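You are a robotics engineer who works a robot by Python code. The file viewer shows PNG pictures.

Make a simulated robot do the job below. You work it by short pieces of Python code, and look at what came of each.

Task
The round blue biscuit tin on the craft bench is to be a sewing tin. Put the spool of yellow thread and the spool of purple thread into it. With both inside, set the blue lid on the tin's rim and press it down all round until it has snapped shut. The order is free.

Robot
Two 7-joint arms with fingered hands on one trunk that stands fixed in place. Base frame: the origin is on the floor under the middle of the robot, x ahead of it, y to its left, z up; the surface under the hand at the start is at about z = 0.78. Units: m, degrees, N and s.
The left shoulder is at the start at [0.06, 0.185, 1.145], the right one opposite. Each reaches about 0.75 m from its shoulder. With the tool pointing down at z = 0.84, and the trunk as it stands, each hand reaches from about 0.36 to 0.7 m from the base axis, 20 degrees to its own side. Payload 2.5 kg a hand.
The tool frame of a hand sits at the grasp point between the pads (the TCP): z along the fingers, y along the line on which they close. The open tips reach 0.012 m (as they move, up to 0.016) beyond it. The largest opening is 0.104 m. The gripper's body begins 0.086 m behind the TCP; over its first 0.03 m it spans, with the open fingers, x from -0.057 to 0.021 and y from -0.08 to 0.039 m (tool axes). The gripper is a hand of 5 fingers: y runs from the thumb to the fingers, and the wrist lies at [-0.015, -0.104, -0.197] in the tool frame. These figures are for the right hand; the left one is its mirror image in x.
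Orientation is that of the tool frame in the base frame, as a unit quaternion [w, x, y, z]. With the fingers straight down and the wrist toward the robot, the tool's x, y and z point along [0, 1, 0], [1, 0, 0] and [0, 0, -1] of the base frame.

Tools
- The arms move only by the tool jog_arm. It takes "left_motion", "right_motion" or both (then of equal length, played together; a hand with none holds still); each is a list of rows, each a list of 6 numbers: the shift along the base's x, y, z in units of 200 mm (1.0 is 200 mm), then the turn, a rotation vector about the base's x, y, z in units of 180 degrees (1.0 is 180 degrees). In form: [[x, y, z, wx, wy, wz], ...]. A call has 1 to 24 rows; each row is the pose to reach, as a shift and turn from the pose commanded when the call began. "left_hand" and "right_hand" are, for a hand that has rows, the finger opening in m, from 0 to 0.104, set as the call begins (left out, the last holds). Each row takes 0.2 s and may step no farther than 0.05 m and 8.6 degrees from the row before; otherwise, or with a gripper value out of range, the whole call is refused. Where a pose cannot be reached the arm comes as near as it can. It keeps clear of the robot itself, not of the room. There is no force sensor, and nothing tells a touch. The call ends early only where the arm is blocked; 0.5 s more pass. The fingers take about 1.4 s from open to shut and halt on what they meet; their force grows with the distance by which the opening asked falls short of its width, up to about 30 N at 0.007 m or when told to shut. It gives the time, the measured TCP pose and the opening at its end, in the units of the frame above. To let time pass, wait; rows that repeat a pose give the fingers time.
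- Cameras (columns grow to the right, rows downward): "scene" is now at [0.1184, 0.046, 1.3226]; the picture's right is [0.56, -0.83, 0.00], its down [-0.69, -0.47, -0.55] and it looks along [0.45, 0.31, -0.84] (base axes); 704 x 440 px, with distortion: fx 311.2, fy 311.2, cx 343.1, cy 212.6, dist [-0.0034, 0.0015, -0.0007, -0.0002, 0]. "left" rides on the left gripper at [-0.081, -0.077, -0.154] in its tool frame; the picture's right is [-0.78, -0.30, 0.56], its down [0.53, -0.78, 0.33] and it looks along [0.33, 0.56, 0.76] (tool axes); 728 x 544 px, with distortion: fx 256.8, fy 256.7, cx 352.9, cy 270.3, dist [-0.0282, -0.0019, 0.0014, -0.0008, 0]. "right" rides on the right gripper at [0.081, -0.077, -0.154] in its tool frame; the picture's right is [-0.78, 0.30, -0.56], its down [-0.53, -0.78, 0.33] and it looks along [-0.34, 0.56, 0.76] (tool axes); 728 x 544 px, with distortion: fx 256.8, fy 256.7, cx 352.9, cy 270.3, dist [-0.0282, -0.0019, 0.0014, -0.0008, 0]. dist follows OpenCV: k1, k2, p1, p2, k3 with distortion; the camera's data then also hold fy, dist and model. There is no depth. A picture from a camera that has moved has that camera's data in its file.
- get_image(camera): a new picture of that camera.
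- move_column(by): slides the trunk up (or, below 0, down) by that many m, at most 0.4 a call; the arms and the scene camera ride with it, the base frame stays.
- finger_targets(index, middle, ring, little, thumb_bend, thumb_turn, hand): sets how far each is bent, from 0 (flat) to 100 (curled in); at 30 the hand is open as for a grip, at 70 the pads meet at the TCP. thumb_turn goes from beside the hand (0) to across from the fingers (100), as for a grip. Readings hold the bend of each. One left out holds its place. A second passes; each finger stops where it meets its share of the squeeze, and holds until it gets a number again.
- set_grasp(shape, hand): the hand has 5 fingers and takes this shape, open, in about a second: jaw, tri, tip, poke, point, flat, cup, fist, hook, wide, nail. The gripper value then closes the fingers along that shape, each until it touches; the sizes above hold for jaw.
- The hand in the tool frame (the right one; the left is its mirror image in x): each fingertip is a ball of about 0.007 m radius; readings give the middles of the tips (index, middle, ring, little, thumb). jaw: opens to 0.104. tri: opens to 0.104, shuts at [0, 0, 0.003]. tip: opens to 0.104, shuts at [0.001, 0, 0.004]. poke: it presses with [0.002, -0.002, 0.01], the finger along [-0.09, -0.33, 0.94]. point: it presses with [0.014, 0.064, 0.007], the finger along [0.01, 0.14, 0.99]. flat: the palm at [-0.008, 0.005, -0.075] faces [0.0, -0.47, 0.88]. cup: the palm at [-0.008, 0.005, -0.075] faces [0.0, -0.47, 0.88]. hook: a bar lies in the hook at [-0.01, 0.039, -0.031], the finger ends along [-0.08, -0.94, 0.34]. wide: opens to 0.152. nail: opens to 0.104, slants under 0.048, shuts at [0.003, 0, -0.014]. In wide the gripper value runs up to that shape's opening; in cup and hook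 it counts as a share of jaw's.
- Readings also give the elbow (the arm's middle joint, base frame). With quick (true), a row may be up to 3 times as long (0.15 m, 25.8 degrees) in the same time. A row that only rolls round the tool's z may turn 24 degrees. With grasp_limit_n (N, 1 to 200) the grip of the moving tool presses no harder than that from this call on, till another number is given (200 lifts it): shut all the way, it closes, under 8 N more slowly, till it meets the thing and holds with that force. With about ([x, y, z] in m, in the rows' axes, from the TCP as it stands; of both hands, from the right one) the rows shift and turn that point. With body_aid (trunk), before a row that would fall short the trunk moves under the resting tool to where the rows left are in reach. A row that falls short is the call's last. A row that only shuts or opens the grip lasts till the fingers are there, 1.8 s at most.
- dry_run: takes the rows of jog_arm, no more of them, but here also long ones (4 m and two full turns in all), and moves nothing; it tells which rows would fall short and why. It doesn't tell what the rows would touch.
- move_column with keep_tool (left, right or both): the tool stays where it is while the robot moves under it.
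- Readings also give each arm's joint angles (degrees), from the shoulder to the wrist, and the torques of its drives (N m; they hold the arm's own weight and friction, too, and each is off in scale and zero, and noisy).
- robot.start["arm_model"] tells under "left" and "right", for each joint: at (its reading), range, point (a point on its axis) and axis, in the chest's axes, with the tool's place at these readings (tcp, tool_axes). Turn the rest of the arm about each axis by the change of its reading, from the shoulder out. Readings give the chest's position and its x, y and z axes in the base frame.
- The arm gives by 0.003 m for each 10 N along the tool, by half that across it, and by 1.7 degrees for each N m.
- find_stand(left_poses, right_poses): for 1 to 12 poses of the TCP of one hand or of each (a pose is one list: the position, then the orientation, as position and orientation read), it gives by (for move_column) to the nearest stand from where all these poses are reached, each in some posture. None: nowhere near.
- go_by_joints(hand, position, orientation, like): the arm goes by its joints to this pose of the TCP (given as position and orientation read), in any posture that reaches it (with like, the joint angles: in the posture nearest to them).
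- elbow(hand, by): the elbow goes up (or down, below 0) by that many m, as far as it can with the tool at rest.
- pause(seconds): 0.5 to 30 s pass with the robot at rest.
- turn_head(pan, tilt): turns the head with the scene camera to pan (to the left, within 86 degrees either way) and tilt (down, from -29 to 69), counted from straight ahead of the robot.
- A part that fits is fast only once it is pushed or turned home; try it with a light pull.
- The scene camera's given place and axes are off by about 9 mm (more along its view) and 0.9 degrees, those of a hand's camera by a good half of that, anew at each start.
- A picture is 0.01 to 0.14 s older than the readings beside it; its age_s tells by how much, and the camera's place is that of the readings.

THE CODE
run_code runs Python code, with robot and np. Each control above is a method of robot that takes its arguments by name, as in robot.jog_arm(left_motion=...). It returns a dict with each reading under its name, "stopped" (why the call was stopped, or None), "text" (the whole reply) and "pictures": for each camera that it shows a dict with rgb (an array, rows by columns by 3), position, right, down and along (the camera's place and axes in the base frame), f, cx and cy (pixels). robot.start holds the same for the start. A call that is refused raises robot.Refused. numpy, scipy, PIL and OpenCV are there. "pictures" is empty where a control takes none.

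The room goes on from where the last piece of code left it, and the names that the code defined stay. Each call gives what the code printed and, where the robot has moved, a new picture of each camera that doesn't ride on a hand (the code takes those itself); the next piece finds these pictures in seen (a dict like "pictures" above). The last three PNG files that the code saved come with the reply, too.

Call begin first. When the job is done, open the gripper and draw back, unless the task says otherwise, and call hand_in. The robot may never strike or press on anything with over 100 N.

Request:
begin()

```text
The code runs in /workdir/runs/start0.
time_s: 0.0
left_position: [0.2951, 0.4198, 1.1082]
left_orientation: [0.0, 0.707, 0.707, 0.0]
left_finger_gap: 0.1038
left_shape: jaw
left_bend: [30.0, 30.0, 30.0, 30.0, 30.0, 97.0]
left_fingertips: [[-0.0057, 0.0582, 0.0028], [0.0103, 0.0579, 0.004], [0.028, 0.0602, 0.0003], [0.0435, 0.0567, -0.0188], [-0.0001, -0.0585, 0.0018]]
left_joint angles: [-28.0, 75.2, 82.1, 113.6, 90.7, -107.4, 9.3]
left_joint torques: [2.15, 8.01, 3.88, -0.06, -0.14, 0.81, 0.05]
left_elbow: [0.0388, 0.4509, 1.0977]
right_position: [0.5189, 0.0105, 1.0565]
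right_orientation: [-0.001, 0.707, 0.708, -0.001]
right_finger_gap: 0.1035
right_shape: jaw
right_bend: [30.0, 30.0, 30.0, 30.0, 30.0, 97.0]
right_fingertips: [[0.0062, 0.0572, 0.0026], [-0.011, 0.0592, 0.0039], [-0.0275, 0.0592, 0.0], [-0.0434, 0.0565, -0.0187], [0.0002, -0.0587, 0.0021]]
right_joint angles: [97.5, 15.0, -76.6, 86.8, -118.7, 92.9, -112.3]
right_joint torques: [12.23, 0.88, 4.5, 0.01, -0.64, -0.36, 0.01]
right_elbow: [0.3241, -0.2354, 1.1827]
trunk travel left (down, up): [-0.7, 0.15]
chest position: [0.0028, 0.003, 1.145]
chest axes: [[1.0, 0.0002, -0.003], [-0.0002, 1.0, -0.0021], [0.003, 0.0021, 1.0]]
head pan, tilt: [33.9, 56.6]
at 0 s; pictures: scene
```

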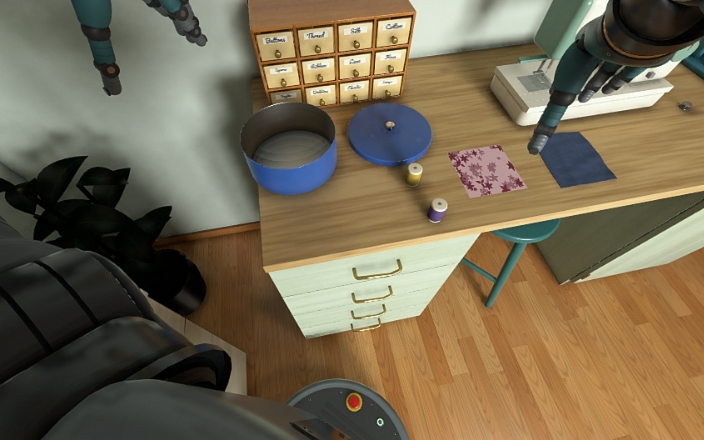

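```python
import json, pprint
from PIL import Image
s=robot.start
for k,v in s.items():
    if k=='pictures':
        for c,p in v.items(): print(c,{a:b for a,b in p.items() if a!='rgb'})
    else: print(k, v)
def save(p,name,scale=1,crop=None):
    im=Image.fromarray(np.asarray(p['rgb']).astype(np.uint8))
    if crop: im=im.crop(crop)
    if scale!=1: im=im.resize((int(im.width*scale),int(im.height*scale)),Image.LANCZOS)
    im.save(name)
L=robot.get_image(camera='left'); R=robot.get_image(camera='right')
print(L.keys())
save(L['pictures']['left'],'l.png',1.5); save(R['pictures']['right'],'r.png',1.5)
save(s['pictures']['scene'],'s.png',4,(220,70,520,260))
```

```text
stopped None
text time_s: 0.0
left_position: [0.2951, 0.4198, 1.1082]
left_orientation: [0.0, 0.707, 0.707, 0.0]
left_finger_gap: 0.1038
left_shape: jaw
left_bend: [30.0, 30.0, 30.0, 30.0, 30.0, 97.0]
left_fingertips: [[-0.0057, 0.0582, 0.0028], [0.0103, 0.0579, 0.004], [0.028, 0.0602, 0.0003], [0.0435, 0.0567, -0.0188], [-0.0001, -0.0585, 0.0018]]
left_joint angles: [-28.0, 75.2, 82.1, 113.6, 90.7, -107.4, 9.3]
left_joint torques: [2.15, 8.01, 3.88, -0.06, -0.14, 0.81, 0.05]
left_elbow: [0.0388, 0.4509, 1.0977]
right_position: [0.5189, 0.0105, 1.0565]
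right_orientation: [-0.001, 0.707, 0.708, -0.001]
right_finger_gap: 0.1035
right_shape: jaw
right_bend: [30.0, 30.0, 30.0, 30.0, 30.0, 97.0]
right_fingertips: [[0.0062, 0.0572, 0.0026], [-0.011, 0.0592, 0.0039], [-0.0275, 0.0592, 0.0], [-0.0434, 0.0565, -0.0187], [0.0002, -0.0587, 0.0021]]
right_joint angles: [97.5, 15.0, -76.6, 86.8, -118.7, 92.9, -112.3]
right_joint torques: [12.23, 0.88, 4.5, 0.01, -0.64, -0.36, 0.01]
right_elbow: [0.3241, -0.2354, 1.1827]
trunk travel left (down, up): [-0.7, 0.15]
chest position: [0.0028, 0.003, 1.145]
chest axes: [[1.0, 0.0002, -0.003], [-0.0002, 1.0, -0.0021], [0.003, 0.0021, 1.0]]
head pan, tilt: [33.9, 56.6]
time_s 0.0
left_position [0.2951, 0.4198, 1.1082]
left_orientation [0.0, 0.707, 0.707, 0.0]
left_finger_gap 0.1038
left_shape jaw
left_bend [30.0, 30.0, 30.0, 30.0, 30.0, 97.0]
left_fingertips [[-0.0057, 0.0582, 0.0028], [0.0103, 0.0579, 0.004], [0.028, 0.0602, 0.0003], [0.0435, 0.0567, -0.0188], [-0.0001, -0.0585, 0.0018]]
left_joint angles [-28.0, 75.2, 82.1, 113.6, 90.7, -107.4, 9.3]
left_joint torques [2.15, 8.01, 3.88, -0.06, -0.14, 0.81, 0.05]
left_elbow [0.0388, 0.4509, 1.0977]
right_position [0.5189, 0.0105, 1.0565]
right_orientation [-0.001, 0.707, 0.708, -0.001]
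right_finger_gap 0.1035
right_shape jaw
right_bend [30.0, 30.0, 30.0, 30.0, 30.0, 97.0]
right_fingertips [[0.0062, 0.0572, 0.0026], [-0.011, 0.0592, 0.0039], [-0.0275, 0.0592, 0.0], [-0.0434, 0.0565, -0.0187], [0.0002, -0.0587, 0.0021]]
right_joint angles [97.5, 15.0, -76.6, 86.8, -118.7, 92.9, -112.3]
right_joint torques [12.23, 0.88, 4.5, 0.01, -0.64, -0.36, 0.01]
right_elbow [0.3241, -0.2354, 1.1827]
trunk travel left (down, up) [-0.7, 0.15]
chest position [0.0028, 0.003, 1.145]
chest axes [[1.0, 0.0002, -0.003], [-0.0002, 1.0, -0.0021], [0.003, 0.0021, 1.0]]
head pan, tilt [33.9, 56.6]
scene {'position': array([0.1184, 0.046 , 1.3226]), 'right': array([ 0.5579, -0.8299,  0.    ]), 'down': array([-0.6942, -0.4666, -0.5481]), 'along': array([ 0.4549,  0.3058, -0.8364]), 'f': 311.2, 'cx': 343.1, 'cy': 212.6, 'fy': 311.2, 'dist': array([-0.0034,  0.0015, -0.0007, -0.0002,  0.    ]), 'model': 'radial', 'age_s': 0.029}
right {'position': array([0.4414, 0.0914, 1.2118]), 'right': array([ 0.297 , -0.7755,  0.5572]), 'down': array([-0.7774, -0.5352, -0.3305]), 'along': array([ 0.5544, -0.335 , -0.7618]), 'f': 256.8, 'cx': 352.9, 'cy': 270.3, 'fy': 256.7, 'dist': array([-0.0282, -0.0019,  0.0014, -0.0008,  0.    ]), 'model': 'radial', 'age_s': 0.046}
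left {'position': array([0.2171, 0.337 , 1.2622]), 'right': array([-0.2967, -0.7761, -0.5565]), 'down': array([-0.7772,  0.5349, -0.3316]), 'along': array([ 0.555 ,  0.3341, -0.7619]), 'f': 256.8, 'cx': 352.9, 'cy': 270.3, 'fy': 256.7, 'dist': array([-0.0282, -0.0019,  0.0014, -0.0008,  0.    ]), 'model': 'radial', 'age_s': 0.047}
arm_model {'left': {'at': [-27.99, 75.24, 82.13, 113.56, 90.72, -107.39, 9.26], 'range': [[-66.0, 170.0], [-23.0, 147.0], [-147.0, 147.0], [2.0, 144.0], [-164.0, 164.0], [-115.0, 115.0], [-172.0, 172.0]], 'point': [[0.0565, 0.1224, 0.0004], [0.0565, 0.1826, 0.0005], [0.0469, 0.261, -0.0176], [0.0358, 0.4489, -0.0441], [0.0845, 0.4558, 0.024], [0.183, 0.4286, 0.164], [0.2163, 0.4287, 0.1203]], 'axis': [[0.0, -1.0, -0.0021], [0.8845, 0.001, -0.4666], [0.1189, -0.9675, 0.2234], [0.8144, -0.0337, -0.5794], [-0.5682, 0.1569, -0.8078], [-0.1283, -0.9865, -0.1013], [-0.6058, -0.0029, 0.7956]], 'slides': [False, False, False, False, False, False, False], 'tcp': [0.2885, 0.4143, -0.0327], 'tool_axes': [[0.0004, 1.0, 0.0039], [1.0, -0.0004, 0.005], [0.005, 0.0039, -1.0]]}, 'right': {'at': [97.53, 14.98, -76.57, 86.83, -118.72, 92.87, -112.31], 'range': [[-66.0, 170.0], [-23.0, 147.0], [-147.0, 147.0], [2.0, 144.0], [-164.0, 164.0], [-115.0, 115.0], [-172.0, 172.0]], 'point': [[0.0565, -0.1272, -0.0001], [0.0565, -0.1874, -0.0003], [0.1341, -0.2083, 0.0102], [0.3194, -0.2385, 0.0399], [0.3603, -0.1693, 0.0644], [0.4072, -0.0092, 0.1116], [0.4405, -0.009, 0.0679]], 'axis': [[0.0, -1.0, -0.0021], [0.134, 0.0021, -0.991], [0.9573, -0.2587, 0.1289], [-0.1898, -0.2264, 0.9554], [0.2705, 0.9233, 0.2725], [-0.7365, 0.3808, -0.559], [0.6056, 0.0032, -0.7958]], 'slides': [False, False, False, False, False, False, False], 'tcp': [0.5126, 0.0065, -0.0851], 'tool_axes':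 [[-0.0009, 1.0, 0.0033], [1.0, 0.0009, 0.0047], [0.0047, 0.0033, -1.0]]}}
dict_keys(['stopped', 'text', 'taken', 'pictures'])
at 0 s; pictures: l.png, r.png, s.png
```

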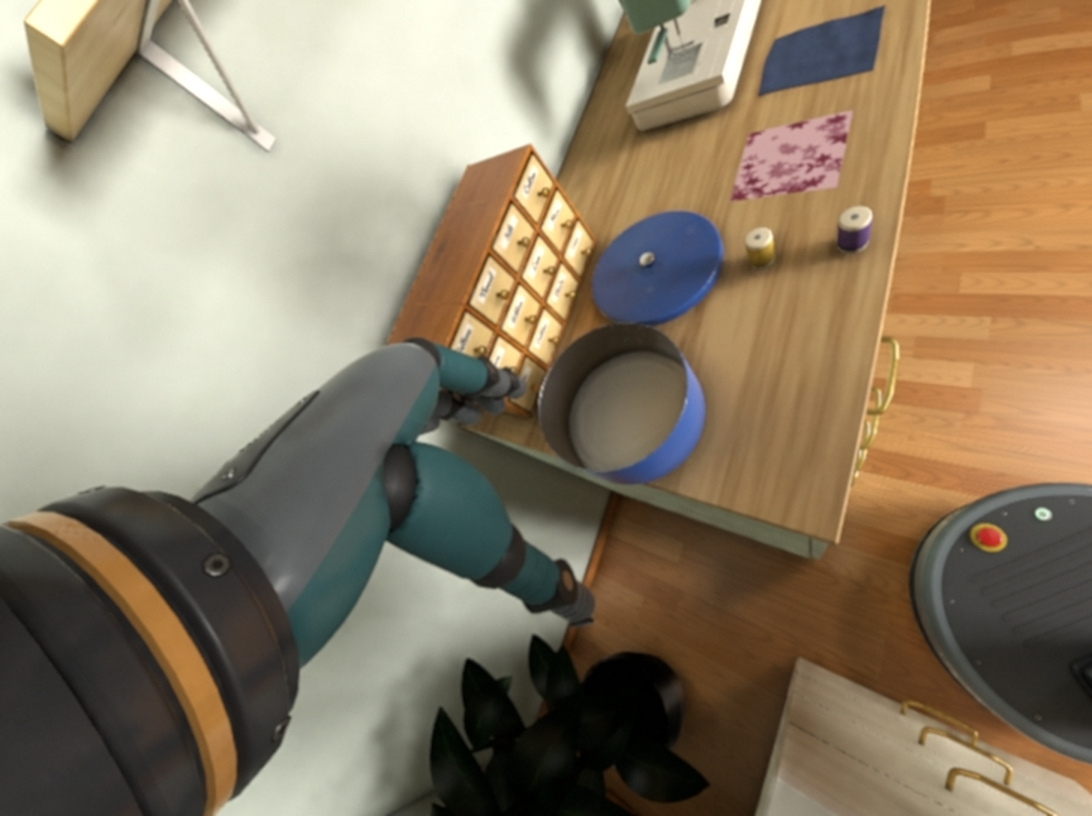

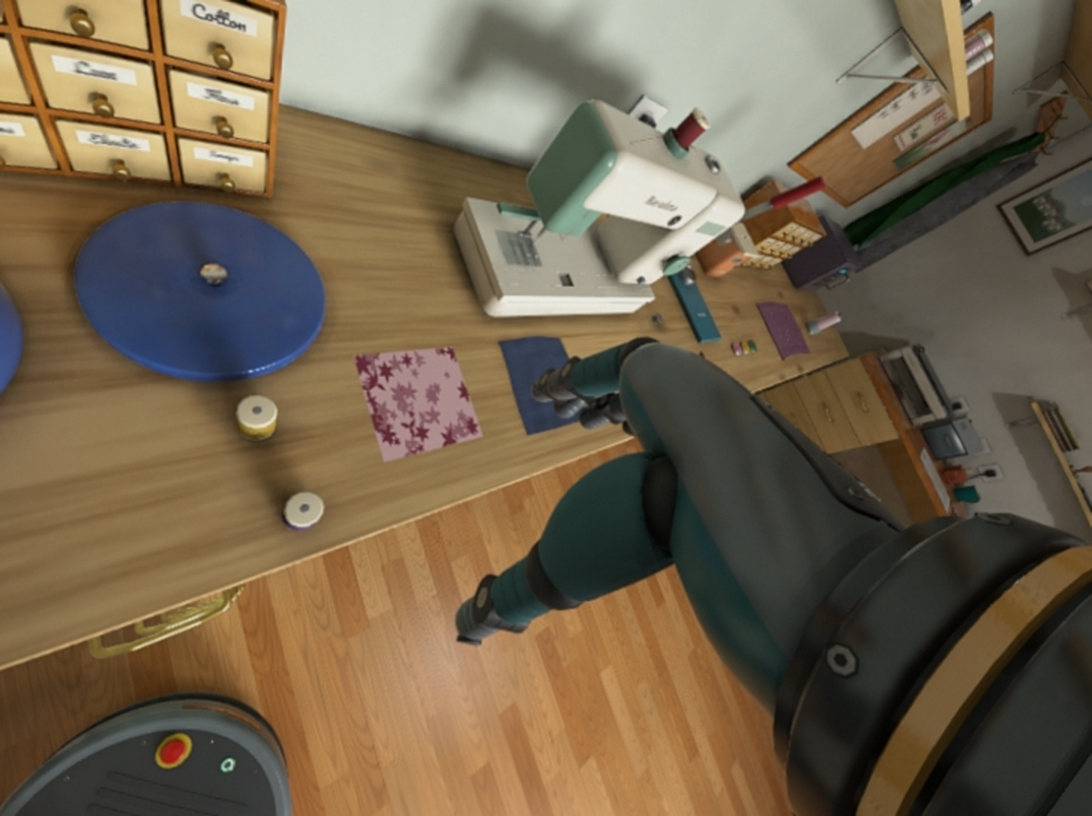

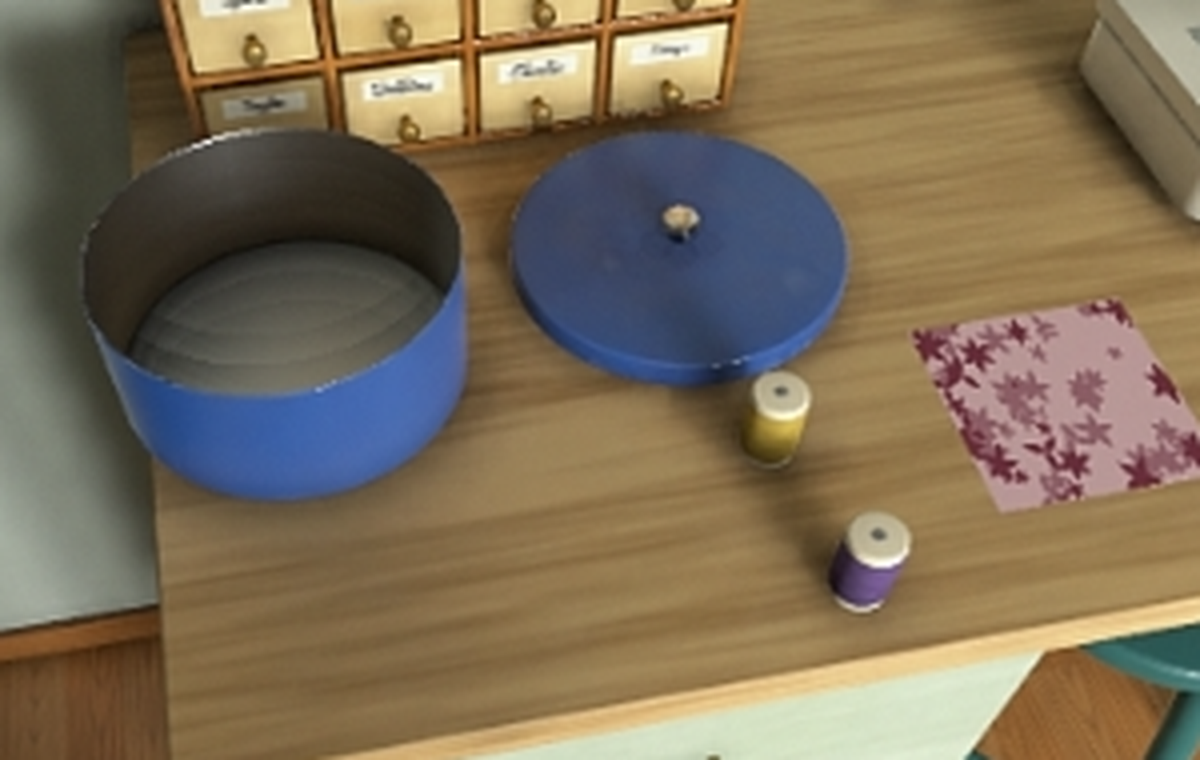

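```python
import cv2
from scipy.spatial.transform import Rotation as Rot
from scipy.optimize import least_squares
def Kd(p):
    K=np.array([[p['f'],0,p['cx']],[0,p.get('fy',p['f']),p['cy']],[0,0,1.]]); return K,np.array(p.get('dist',np.zeros(5)),float)
def Rc(p): return np.array([p['right'],p['down'],p['along']]).T
def ray(p,uv):
    K,d=Kd(p); n=cv2.undistortPoints(np.array([[uv]],float),K,d)[0,0]
    v=Rc(p)@np.array([n[0],n[1],1]); return np.array(p['position']),v/np.linalg.norm(v)
def onz(p,uv,z):
    o,v=ray(p,uv); return o+v*(z-o[2])/v[2]
def proj(p,P):
    P=np.atleast_2d(np.array(P,float)); K,d=Kd(p)
    c=(P-np.array(p['position']))@Rc(p)
    return cv2.projectPoints(c.reshape(-1,1,3),np.zeros(3),np.zeros(3),K,d)[0].reshape(-1,2)
def tri(obs):
    A=np.zeros((3,3));b=np.zeros(3);rs=[]
    for p,uv in obs:
        o,v=ray(p,uv);M=np.eye(3)-np.outer(v,v);A+=M;b+=M@o;rs.append((o,M))
    X=np.linalg.solve(A,b); return X,[round(float(np.linalg.norm(M@(X-o))),4) for o,M in rs]
S0=s['pictures']['scene'];L0=L['pictures']['left'];R0=R['pictures']['right']
sc=lambda u,v:(220+(u+.5)/4-.5,70+(v+.5)/4-.5)
h=lambda u,v:((u+.5)/1.5-.5,(v+.5)/1.5-.5)
np.set_printoptions(precision=4,suppress=True)
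for n,a,b,c in [('yellow',(781,392),(761,238),(257,410)),('purple',(879,535),(856,217),(304,509)),('knob',(681,216),(647,259),(213,271)),('cloth1',(910,332),(731,200),(355,355)),('cloth2',(1003,513),(838,187),(385,461)),('cloth3',(1121,298),(743,134),(454,347))]:
    print(n,tri([(S0,sc(*a)),(L0,h(*b)),(R0,h(*c))]), tri([(L0,h(*b)),(R0,h(*c))]))
save(L0,'l.png',4,(330,100,610,340)); save(R0,'r.png',4,(0,100,280,380))
```

```text
yellow (array([0.55  , 0.1628, 0.8327]), [0.0081, 0.008, 0.0012]) (array([0.5516, 0.1625, 0.8203]), [0.0021, 0.0021])
purple (array([0.4976, 0.0854, 0.8317]), [0.0072, 0.006, 0.0021]) (array([0.4973, 0.0848, 0.8222]), [0.0005, 0.0005])
knob (array([0.6477, 0.2739, 0.8207]), [0.0102, 0.0093, 0.0027]) (array([0.6518, 0.2756, 0.8064]), [0.0026, 0.0026])
cloth1 (array([0.6697, 0.1319, 0.7898]), [0.0095, 0.0085, 0.0021]) (array([0.6751, 0.1308, 0.7742]), [0.0016, 0.0016])
cloth2 (array([0.5817, 0.041 , 0.7851]), [0.0091, 0.0076, 0.0018]) (array([0.5835, 0.0392, 0.7718]), [0.0007, 0.0007])
cloth3 (array([0.7736, 0.041 , 0.7794]), [0.0124, 0.0084, 0.0073]) (array([0.7832, 0.0375, 0.7598]), [0.0032, 0.0032])
at 0 s; pictures: l.png, r.png
```

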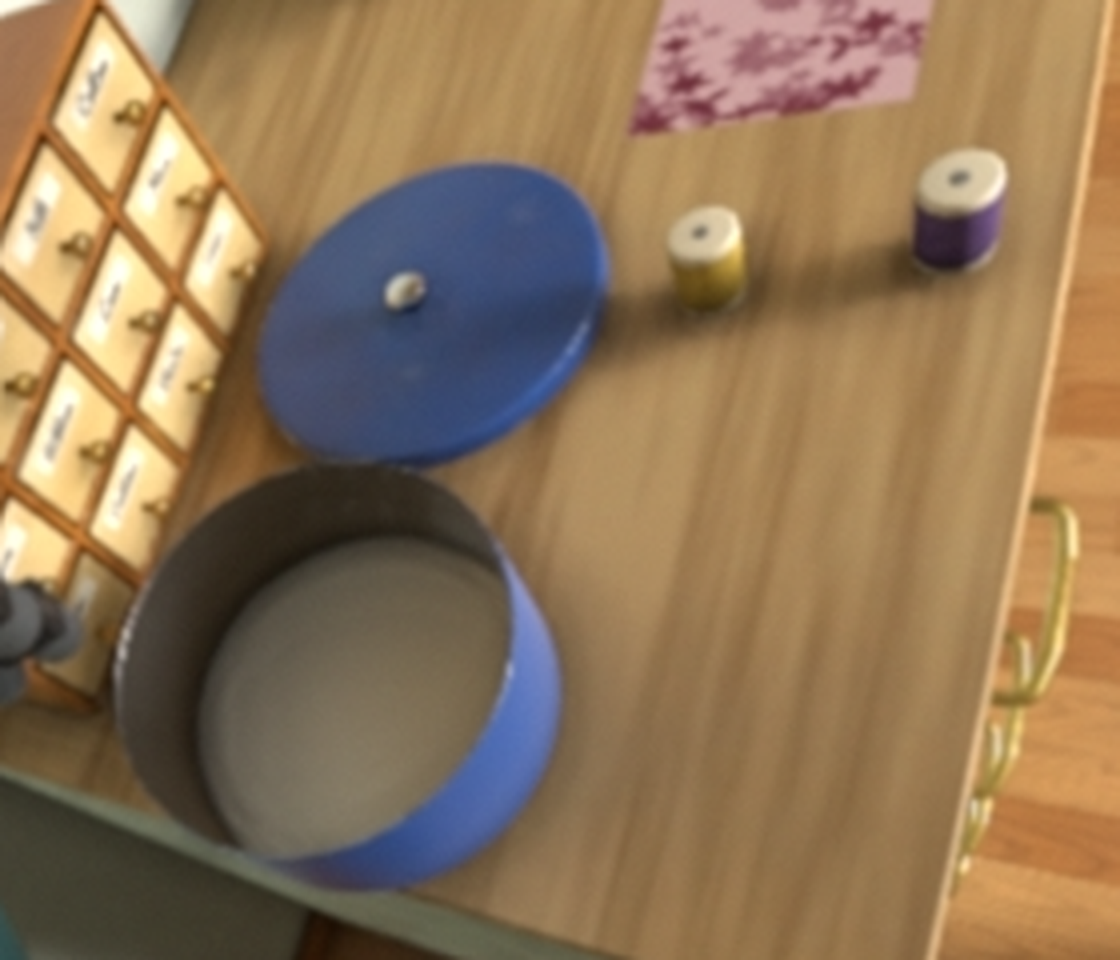

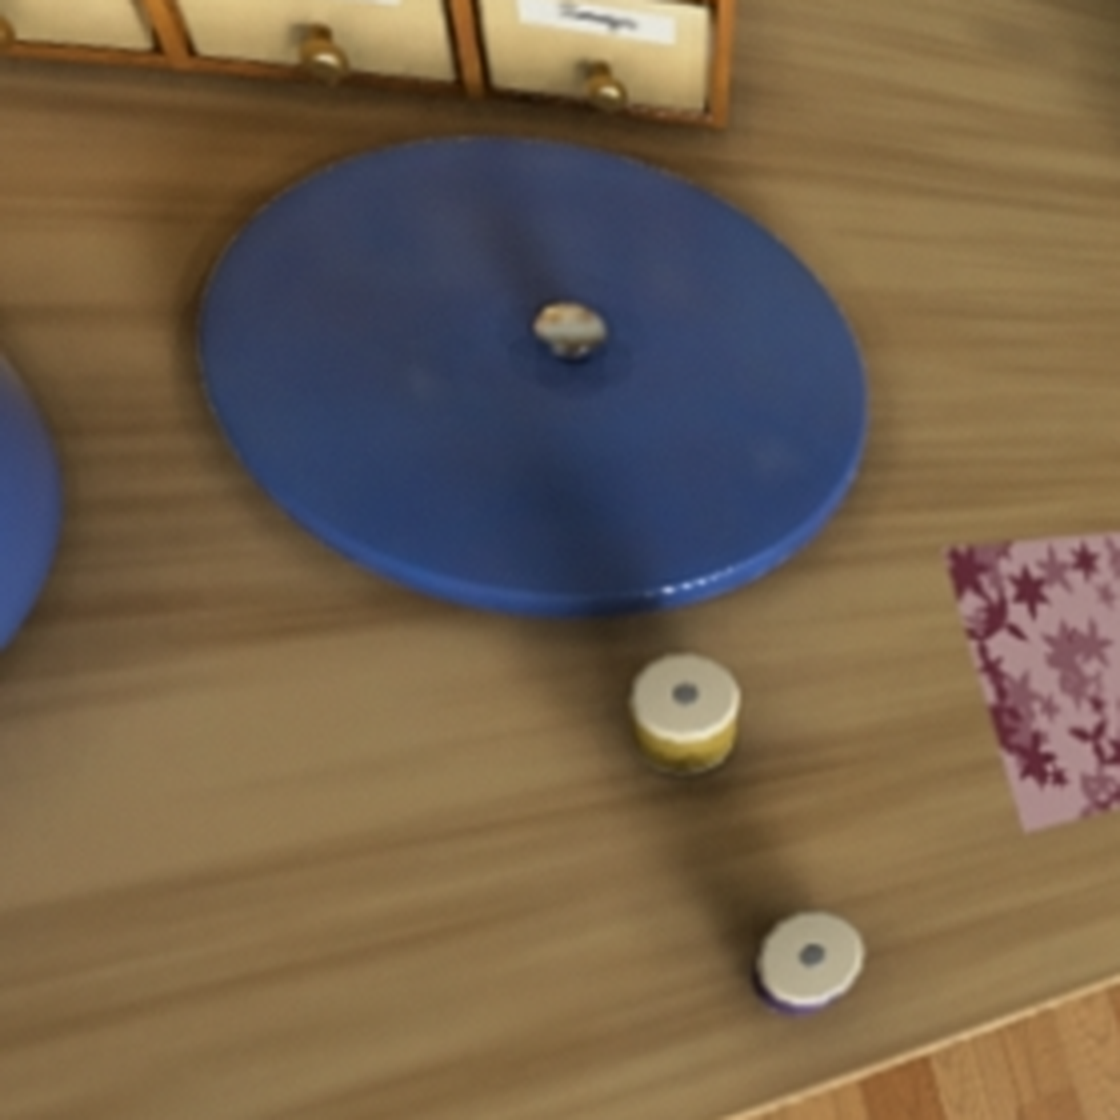

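```python
lc=lambda u,v:(330+(u+.5)/4-.5,100+(v+.5)/4-.5)
rc=lambda u,v:(0+(u+.5)/4-.5,100+(v+.5)/4-.5)
def fitc(obs,x0,zfix=None):
    def res(x):
        z=x[3] if zfix is None else zfix
        return np.concatenate([[np.linalg.norm(onz(p,uv,z)[:2]-x[:2])-x[2] for uv in pts] for p,pts in obs])
    r=least_squares(res,x0 if zfix is None else x0[:3]); return r.x, np.abs(r.fun).max()
rimS=[sc(*a) for a in [(84,270),(100,215),(160,160),(250,129),(340,138),(420,178),(463,245),(450,295),(400,350),(330,386),(260,396),(180,386),(120,350)]]
rimL=[lc(*a) for a in [(118,680),(135,610),(190,535),(270,478),(350,462),(430,480),(490,530),(512,600),(509,680),(480,760),(420,820),(340,853),(270,860),(200,830),(140,760)]]
print(fitc([(S0,rimS),(L0,rimL)],[.52,.41,.1,.88]))
for z in [.87,.88,.89]: print(z,fitc([(S0,rimS)],[.52,.41,.1],z),fitc([(L0,rimL)],[.52,.41,.1],z))
botS=[sc(*a) for a in [(160,458),(220,490),(290,499),(360,483),(420,445),(455,400)]]
print(fitc([(S0,botS)],[.52,.41,.1],.78))
lidR=[rc(*a) for a in [(200,340),(240,230),(340,160),(470,137),(620,160),(760,230),(845,330),(862,410),(820,510),(700,583),(560,597),(420,570),(290,495)]]
lidL=[lc(*a) for a in [(260,350),(300,260),(390,190),(490,162),(570,185),(606,260),(580,340),(500,415),(400,450),(310,440)]]
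print(fitc([(R0,lidR),(L0,lidL)],[.65,.27,.1,.8]))
for n,uv in [('cab bottom right',(726,112)),('cab bottom',(400,152))]:
    print(n,onz(S0,sc(*uv),.78))
for uv in [(262,268),(480,228),(252,78)]: print(onz(S0,uv,.78))
print(tri([(S0,(416,12)),(L0,h(530,146))]), tri([(S0,(249,33)),(L0,h(440,362))]))
```

```text
(array([0.448 , 0.4064, 0.0921, 0.8868]), np.float64(0.009329628449989621))
0.87 (array([0.4657, 0.4195, 0.0988]), np.float64(0.0035863713844074413)) (array([0.4538, 0.4103, 0.0933]), np.float64(0.0029256065716436186))
0.88 (array([0.4581, 0.4113, 0.0966]), np.float64(0.0035071320873748396)) (array([0.4478, 0.4084, 0.091 ]), np.float64(0.0028510117989528627))
0.89 (array([0.4504, 0.403 , 0.0944]), np.float64(0.0034278927966527317)) (array([0.4417, 0.4066, 0.0886]), np.float64(0.0027764170353086898))
(array([0.4694, 0.4229, 0.0982]), np.float64(0.0008787605309917845))
(array([0.6493, 0.2735, 0.0971, 0.7932]), np.float64(0.0048199563270854145))
cab bottom right [0.8163 0.3228 0.78  ]
cab bottom [0.6571 0.4838 0.78  ]
[0.2263 0.301  0.78  ]
[ 0.5369 -0.006   0.78  ]
[0.6541 0.7253 0.78  ]
(array([0.7946, 0.3185, 0.9923]), [0.0128, 0.0128]) (array([0.5133, 0.524 , 1.0193]), [0.0033, 0.0033])
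at 0 s; pictures: none, as the robot has not moved
```

```python
def q2R(q): return Rot.from_quat([q[1],q[2],q[3],q[0]])
def R2q(r): x=r.as_quat(); return [x[3],x[0],x[1],x[2]]
DOWN=Rot.from_matrix(np.array([[0,1,0],[1,0,0],[0,0,-1.]]).T)
def yaw(a): return Rot.from_euler('z',a,degrees=True)*DOWN
cmd={hd:[np.array(s[hd+'_position']),q2R(s[hd+'_orientation'])] for hd in ('left','right')}
last=s
def mkrows(hd,P,Rt=None,step=0.03,astep=6,n=None):
    p0,r0=cmd[hd]; Rt=r0 if Rt is None else Rt
    d=np.array(P,float)-p0; w=(Rt*r0.inv()).as_rotvec()
    if n is None: n=max(1,int(np.ceil(np.linalg.norm(d)/step)),int(np.ceil(np.degrees(np.linalg.norm(w))/astep)))
    return [list(d*(i/n)/0.2)+list(w*(i/n)/np.pi) for i in range(1,n+1)]
def rep(r,hd):
    e=np.array(r[hd+'_position'])-cmd[hd][0]; ea=np.degrees((q2R(r[hd+'_orientation'])*cmd[hd][1].inv()).as_rotvec())
    print(hd,'t',r['time_s'],'pos',r[hd+'_position'],'err mm',np.round(e*1000,1),'deg',np.round(ea,1),'gap',r[hd+'_finger_gap'],'stop',r['stopped'])
def move(hd,P,Rt=None,step=0.03,astep=6,grip=None,quiet=False,**kw):
    global last
    p0,r0=cmd[hd]; Rt=r0 if Rt is None else Rt; P=np.array(P,float)
    n=len(mkrows(hd,P,Rt,step,astep)); k=int(np.ceil(n/24)); w=(Rt*r0.inv()).as_rotvec()
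    for j in range(1,k+1):
        Pj=p0+(P-p0)*j/k; Rj=Rot.from_rotvec(w*j/k)*r0
        a={hd+'_motion':[[float(x) for x in row] for row in mkrows(hd,Pj,Rj,step,astep)]}
        if grip is not None: a[hd+'_hand']=grip
        r=robot.jog_arm(**a,**kw); last=r
        cmd[hd]=[Pj,Rj]
        if r['stopped'] :
            rep(r,hd); print(r['text'][:600]); cmd[hd]=[np.array(r[hd+'_position']),q2R(r[hd+'_orientation'])]; raise RuntimeError('stopped')
    if not quiet: rep(r,hd)
    return r
def dry(hd,P,Rt=None):
    r=robot.dry_run(**{hd+'_motion':[[float(x) for x in row] for row in mkrows(hd,P,Rt,n=8)]}); print(r['text'])
def pic(c):
    p=robot.get_image(camera=c)['pictures'][c]; p=dict(p)
    if c!='scene': p['tcp']=np.array(last[c+'_position']); p['tR']=q2R(last[c+'_orientation'])
    p['cam']=c
    return p
dry('right',[0.42,-0.22,1.08])
for P,a in [([0.40,0.33,1.05],0),([0.50,0.30,1.02],0),([0.5,0.2,1.0],-30),([0.42,0.40,1.02],40),([0.55,0.163,0.81],0),([0.65,0.275,0.80],0),([0.455,0.41,0.81],0),([0.455,0.41,0.81],30)]:
    dry('left',P,yaw(a))
```

```text
every row is in reach
right fingertips at the last pose, as now bent (base frame): [[0.477, -0.215, 1.078], [0.478, -0.232, 1.077], [0.478, -0.249, 1.081], [0.476, -0.264, 1.1], [0.36, -0.221, 1.079]]
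every row is in reach
left fingertips at the last pose, as now bent (base frame): [[0.457, 0.322, 1.048], [0.458, 0.339, 1.047], [0.459, 0.356, 1.051], [0.456, 0.371, 1.07], [0.34, 0.328, 1.049]]
every row is in reach
left fingertips at the last pose, as now bent (base frame): [[0.557, 0.292, 1.018], [0.558, 0.309, 1.017], [0.559, 0.326, 1.021], [0.556, 0.341, 1.04], [0.44, 0.298, 1.019]]
every row is in reach
left fingertips at the last pose, as now bent (base frame): [[0.546, 0.164, 0.998], [0.555, 0.178, 0.997], [0.565, 0.192, 1.001], [0.57, 0.207, 1.02], [0.448, 0.227, 0.999]]
every row is in reach
left fingertips at the last pose, as now bent (base frame): [[0.467, 0.431, 1.018], [0.457, 0.444, 1.017], [0.447, 0.458, 1.021], [0.435, 0.467, 1.04], [0.374, 0.36, 1.019]]
left hand would fall short: row 8 (row 8: joint 1, 2 at its end (1 is at the shoulder); short by 0.051 m and 0.0 degrees; another posture of the arm reaches the last pose; with body_aid the robot looks for a place from which the rows are in reach)
left fingertips at the last pose, as now bent (base frame): [[0.607, 0.155, 0.808], [0.608, 0.172, 0.807], [0.609, 0.189, 0.811], [0.606, 0.204, 0.83], [0.49, 0.161, 0.809]]
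left hand would fall short: row 7, 8 (row 7: joint 1, 2 at its end (1 is at the shoulder); short by 0.031 m and 0.0 degrees; another posture of the arm reaches the last pose; with body_aid the robot looks for a place from which the rows are in reach)
left fingertips at the last pose, as now bent (base frame): [[0.707, 0.267, 0.798], [0.708, 0.284, 0.797], [0.709, 0.301, 0.801], [0.706, 0.316, 0.82], [0.59, 0.273, 0.799]]
every row is in reach
left fingertips at the last pose, as now bent (base frame): [[0.512, 0.402, 0.808], [0.513, 0.419, 0.807], [0.514, 0.436, 0.811], [0.511, 0.451, 0.83], [0.395, 0.408, 0.809]]
every row is in reach
left fingertips at the last pose, as now bent (base frame): [[0.507, 0.432, 0.808], [0.499, 0.447, 0.807], [0.492, 0.462, 0.811], [0.482, 0.474, 0.83], [0.403, 0.378, 0.809]]
at 0 s; pictures: scene
```

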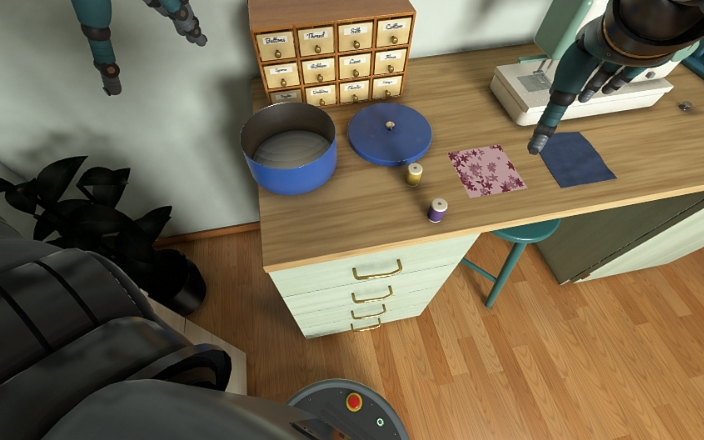

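```python
L0=dict(L0);L0.update(tcp=np.array(s['left_position']),tR=q2R(s['left_orientation']),cam='left')
R0=dict(R0);R0.update(tcp=np.array(s['right_position']),tR=q2R(s['right_orientation']),cam='right')
S0=dict(S0);S0['cam']='scene'
move('right',[0.42,-0.22,1.08],yaw(0))
V=[L0]
for P,a in [([0.40,0.36,1.05],0),([0.50,0.36,1.02],0),([0.5,0.25,1.0],-30)]:
    r=move('left',P,yaw(a)); print(r['left_joint angles'],r['left_elbow']); robot.pause(seconds=0.5); V.append(pic('left'))
for i in (1,2,3): save(V[i],f'v{i}.png',1.5)
```

```text
right t 2.3 pos [0.4199, -0.2197, 1.0811] err mm [-0.1  0.3  1.1] deg [ 0.1 -0.1  0. ] gap 0.1035 stop None
left t 4.4 pos [0.3983, 0.3553, 1.0501] err mm [-1.7 -4.7  0.1] deg [-0.2  0.   0. ] gap 0.1038 stop None
[-36.4, 88.1, 61.1, 115.4, 84.1, -79.0, 24.3] [0.0732, 0.4548, 1.1468]
left t 6.3 pos [0.4993, 0.3568, 1.0186] err mm [-0.7 -3.2 -1.4] deg [-0.2  0.2  0. ] gap 0.1038 stop None
[-47.7, 108.7, 52.3, 94.4, 89.2, -57.3, 22.8] [0.1409, 0.4339, 1.2047]
left t 8.7 pos [0.4988, 0.2467, 1.0] err mm [-1.2 -3.3  0. ] deg [ 0.2 -0.1  0.1] gap 0.1038 stop None
[-51.4, 118.5, 50.0, 97.3, 107.4, -46.0, -1.8] [0.1801, 0.4177, 1.2269]
at 9 s; pictures: scene, v1.png, v2.png, v3.png
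```

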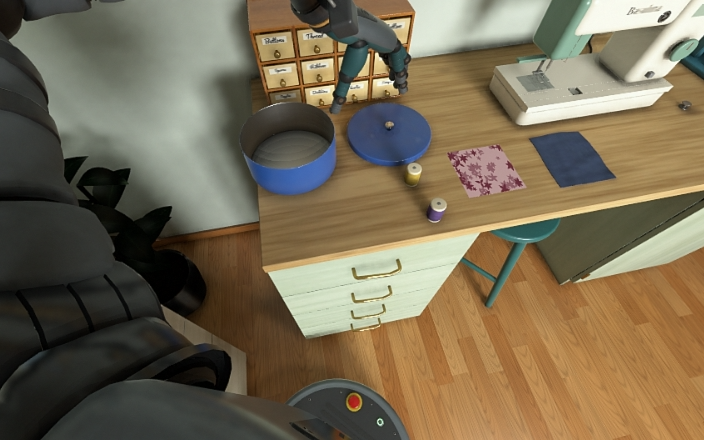

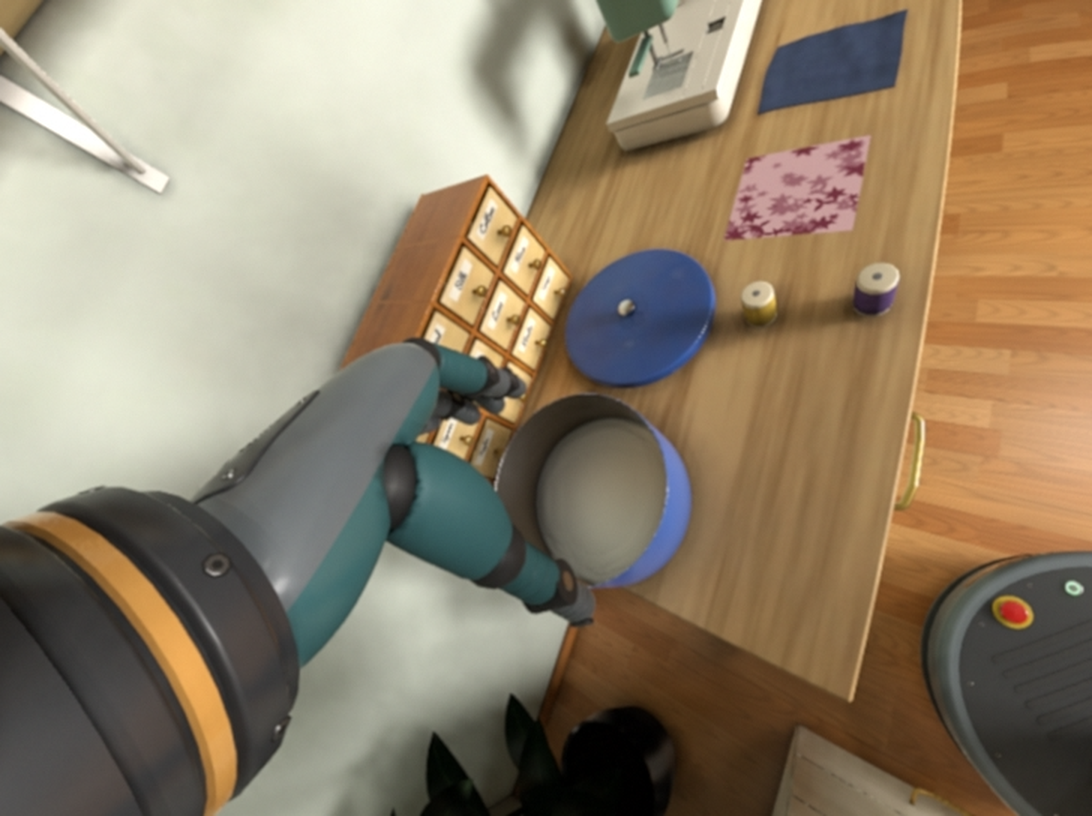

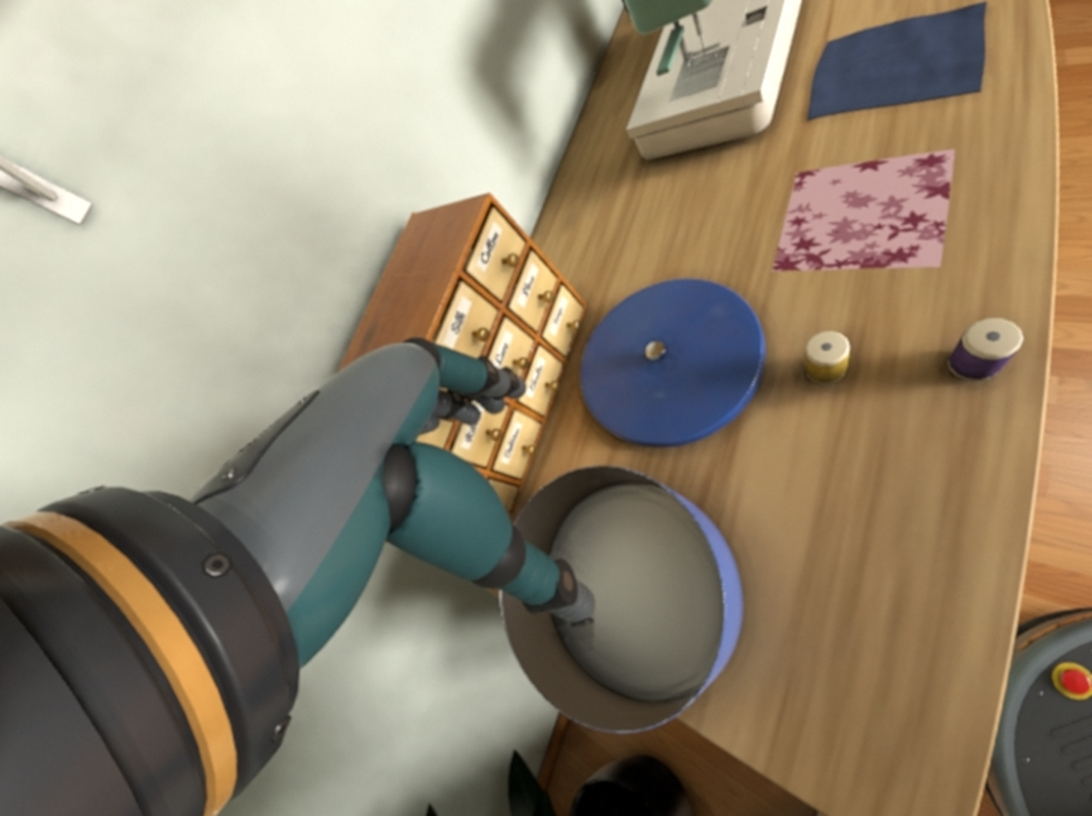

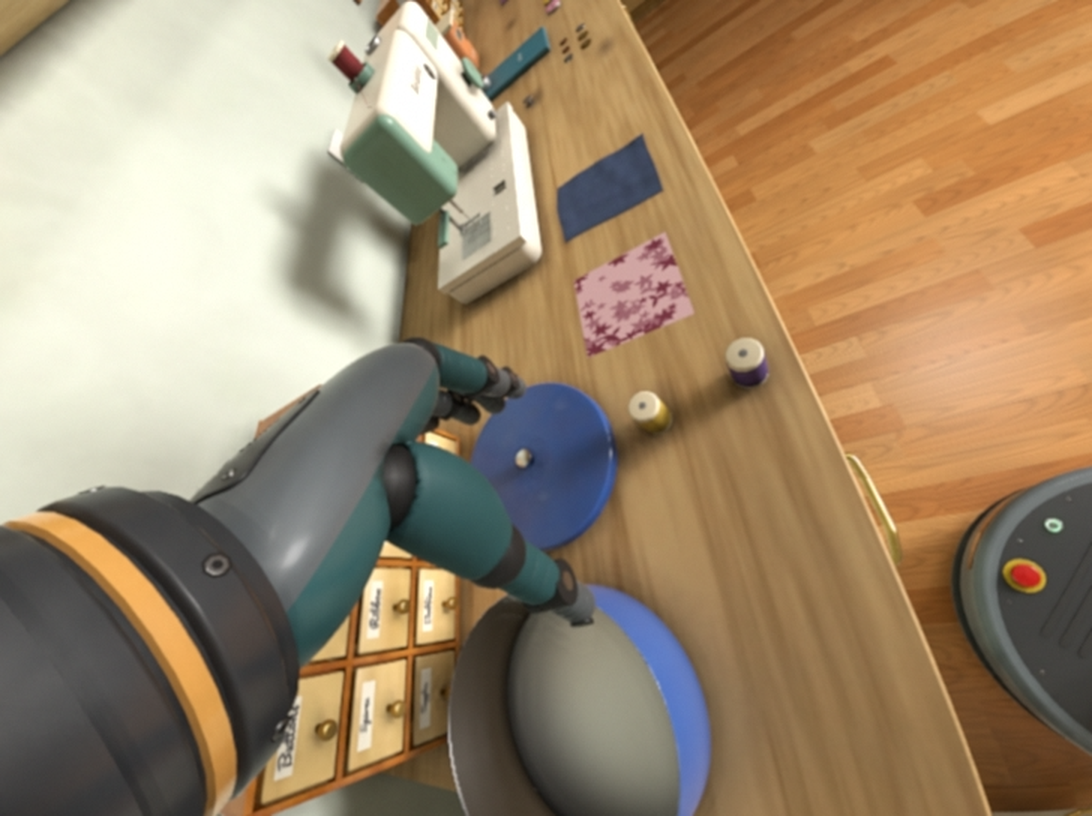

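```python
def sync(hd):
    cmd[hd]=[np.array(last[hd+'_position']),q2R(last[hd+'_orientation'])]
def rest(t=0.5):
    global last
    last=robot.pause(seconds=t); return last
rest(); sync('left')
tilt=lambda ax,a: Rot.from_rotvec(np.radians(a)*np.array(ax,float))
poses=[([0.48,0.22,0.97],yaw(-55)),([0.46,0.20,0.94],yaw(-15)),([0.46,0.22,0.98],yaw(25)),([0.47,0.27,1.0],tilt([0,1,0],-25)*yaw(10))]
for P,Rt in poses:
    dry('left',P,Rt)
```

```text
every row is in reach
left fingertips at the last pose, as now bent (base frame): [[0.508, 0.17, 0.969], [0.523, 0.179, 0.968], [0.537, 0.188, 0.971], [0.548, 0.199, 0.99], [0.446, 0.269, 0.97]]
every row is in reach
left fingertips at the last pose, as now bent (base frame): [[0.515, 0.18, 0.939], [0.52, 0.196, 0.938], [0.525, 0.212, 0.942], [0.526, 0.228, 0.96], [0.403, 0.216, 0.94]]
every row is in reach
left fingertips at the last pose, as now bent (base frame): [[0.515, 0.24, 0.979], [0.509, 0.256, 0.978], [0.503, 0.272, 0.981], [0.494, 0.284, 1.0], [0.407, 0.196, 0.98]]
every row is in reach
left fingertips at the last pose, as now bent (base frame): [[0.524, 0.275, 1.023], [0.523, 0.292, 1.022], [0.519, 0.309, 1.024], [0.506, 0.323, 1.039], [0.418, 0.261, 0.975]]
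at 10 s; pictures: scene
```

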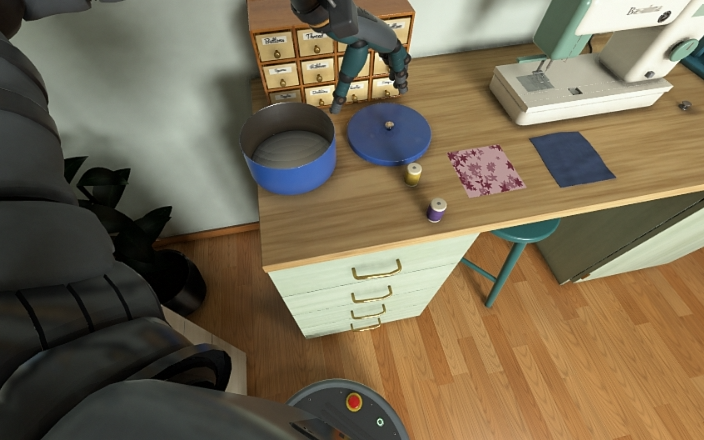

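```python
for P,Rt in poses:
    r=move('left',P,Rt); print(r['left_joint angles'],r['left_elbow']); rest(); V.append(pic('left'))
for i in (5,6,7): save(V[i],f'v{i}.png',1.5)
```

```text
left t 11.1 pos [0.4798, 0.2221, 0.9726] err mm [-0.2  2.1  2.6] deg [ 0.   0.3 -0.1] gap 0.1038 stop None
[-56.9, 121.4, 48.9, 92.4, 129.9, -47.1, -40.6] [0.1959, 0.4051, 1.2194]
left t 13.5 pos [0.4593, 0.2003, 0.9419] err mm [-0.7  0.3  1.9] deg [-0.3  0.  -0.3] gap 0.1038 stop None
[-38.5, 133.7, 21.2, 117.9, 71.4, -26.0, 60.8] [0.1944, 0.3769, 1.2856]
left t 15.9 pos [0.4597, 0.2207, 0.9819] err mm [-0.3  0.7  1.9] deg [-0.   0.2 -0.1] gap 0.1038 stop None
[-40.4, 135.6, 36.3, 119.7, 72.8, -61.8, 97.8] [0.2008, 0.3648, 1.288]
left t 17.9 pos [0.4706, 0.271, 1.0007] err mm [0.6 1.  0.7] deg [ 0.1  0.1 -0.3] gap 0.1038 stop None
[-30.1, 105.1, 22.0, 133.9, 27.1, -53.6, 93.5] [0.1139, 0.4457, 1.1988]
at 18 s; pictures: scene, v5.png, v6.png, v7.png
```

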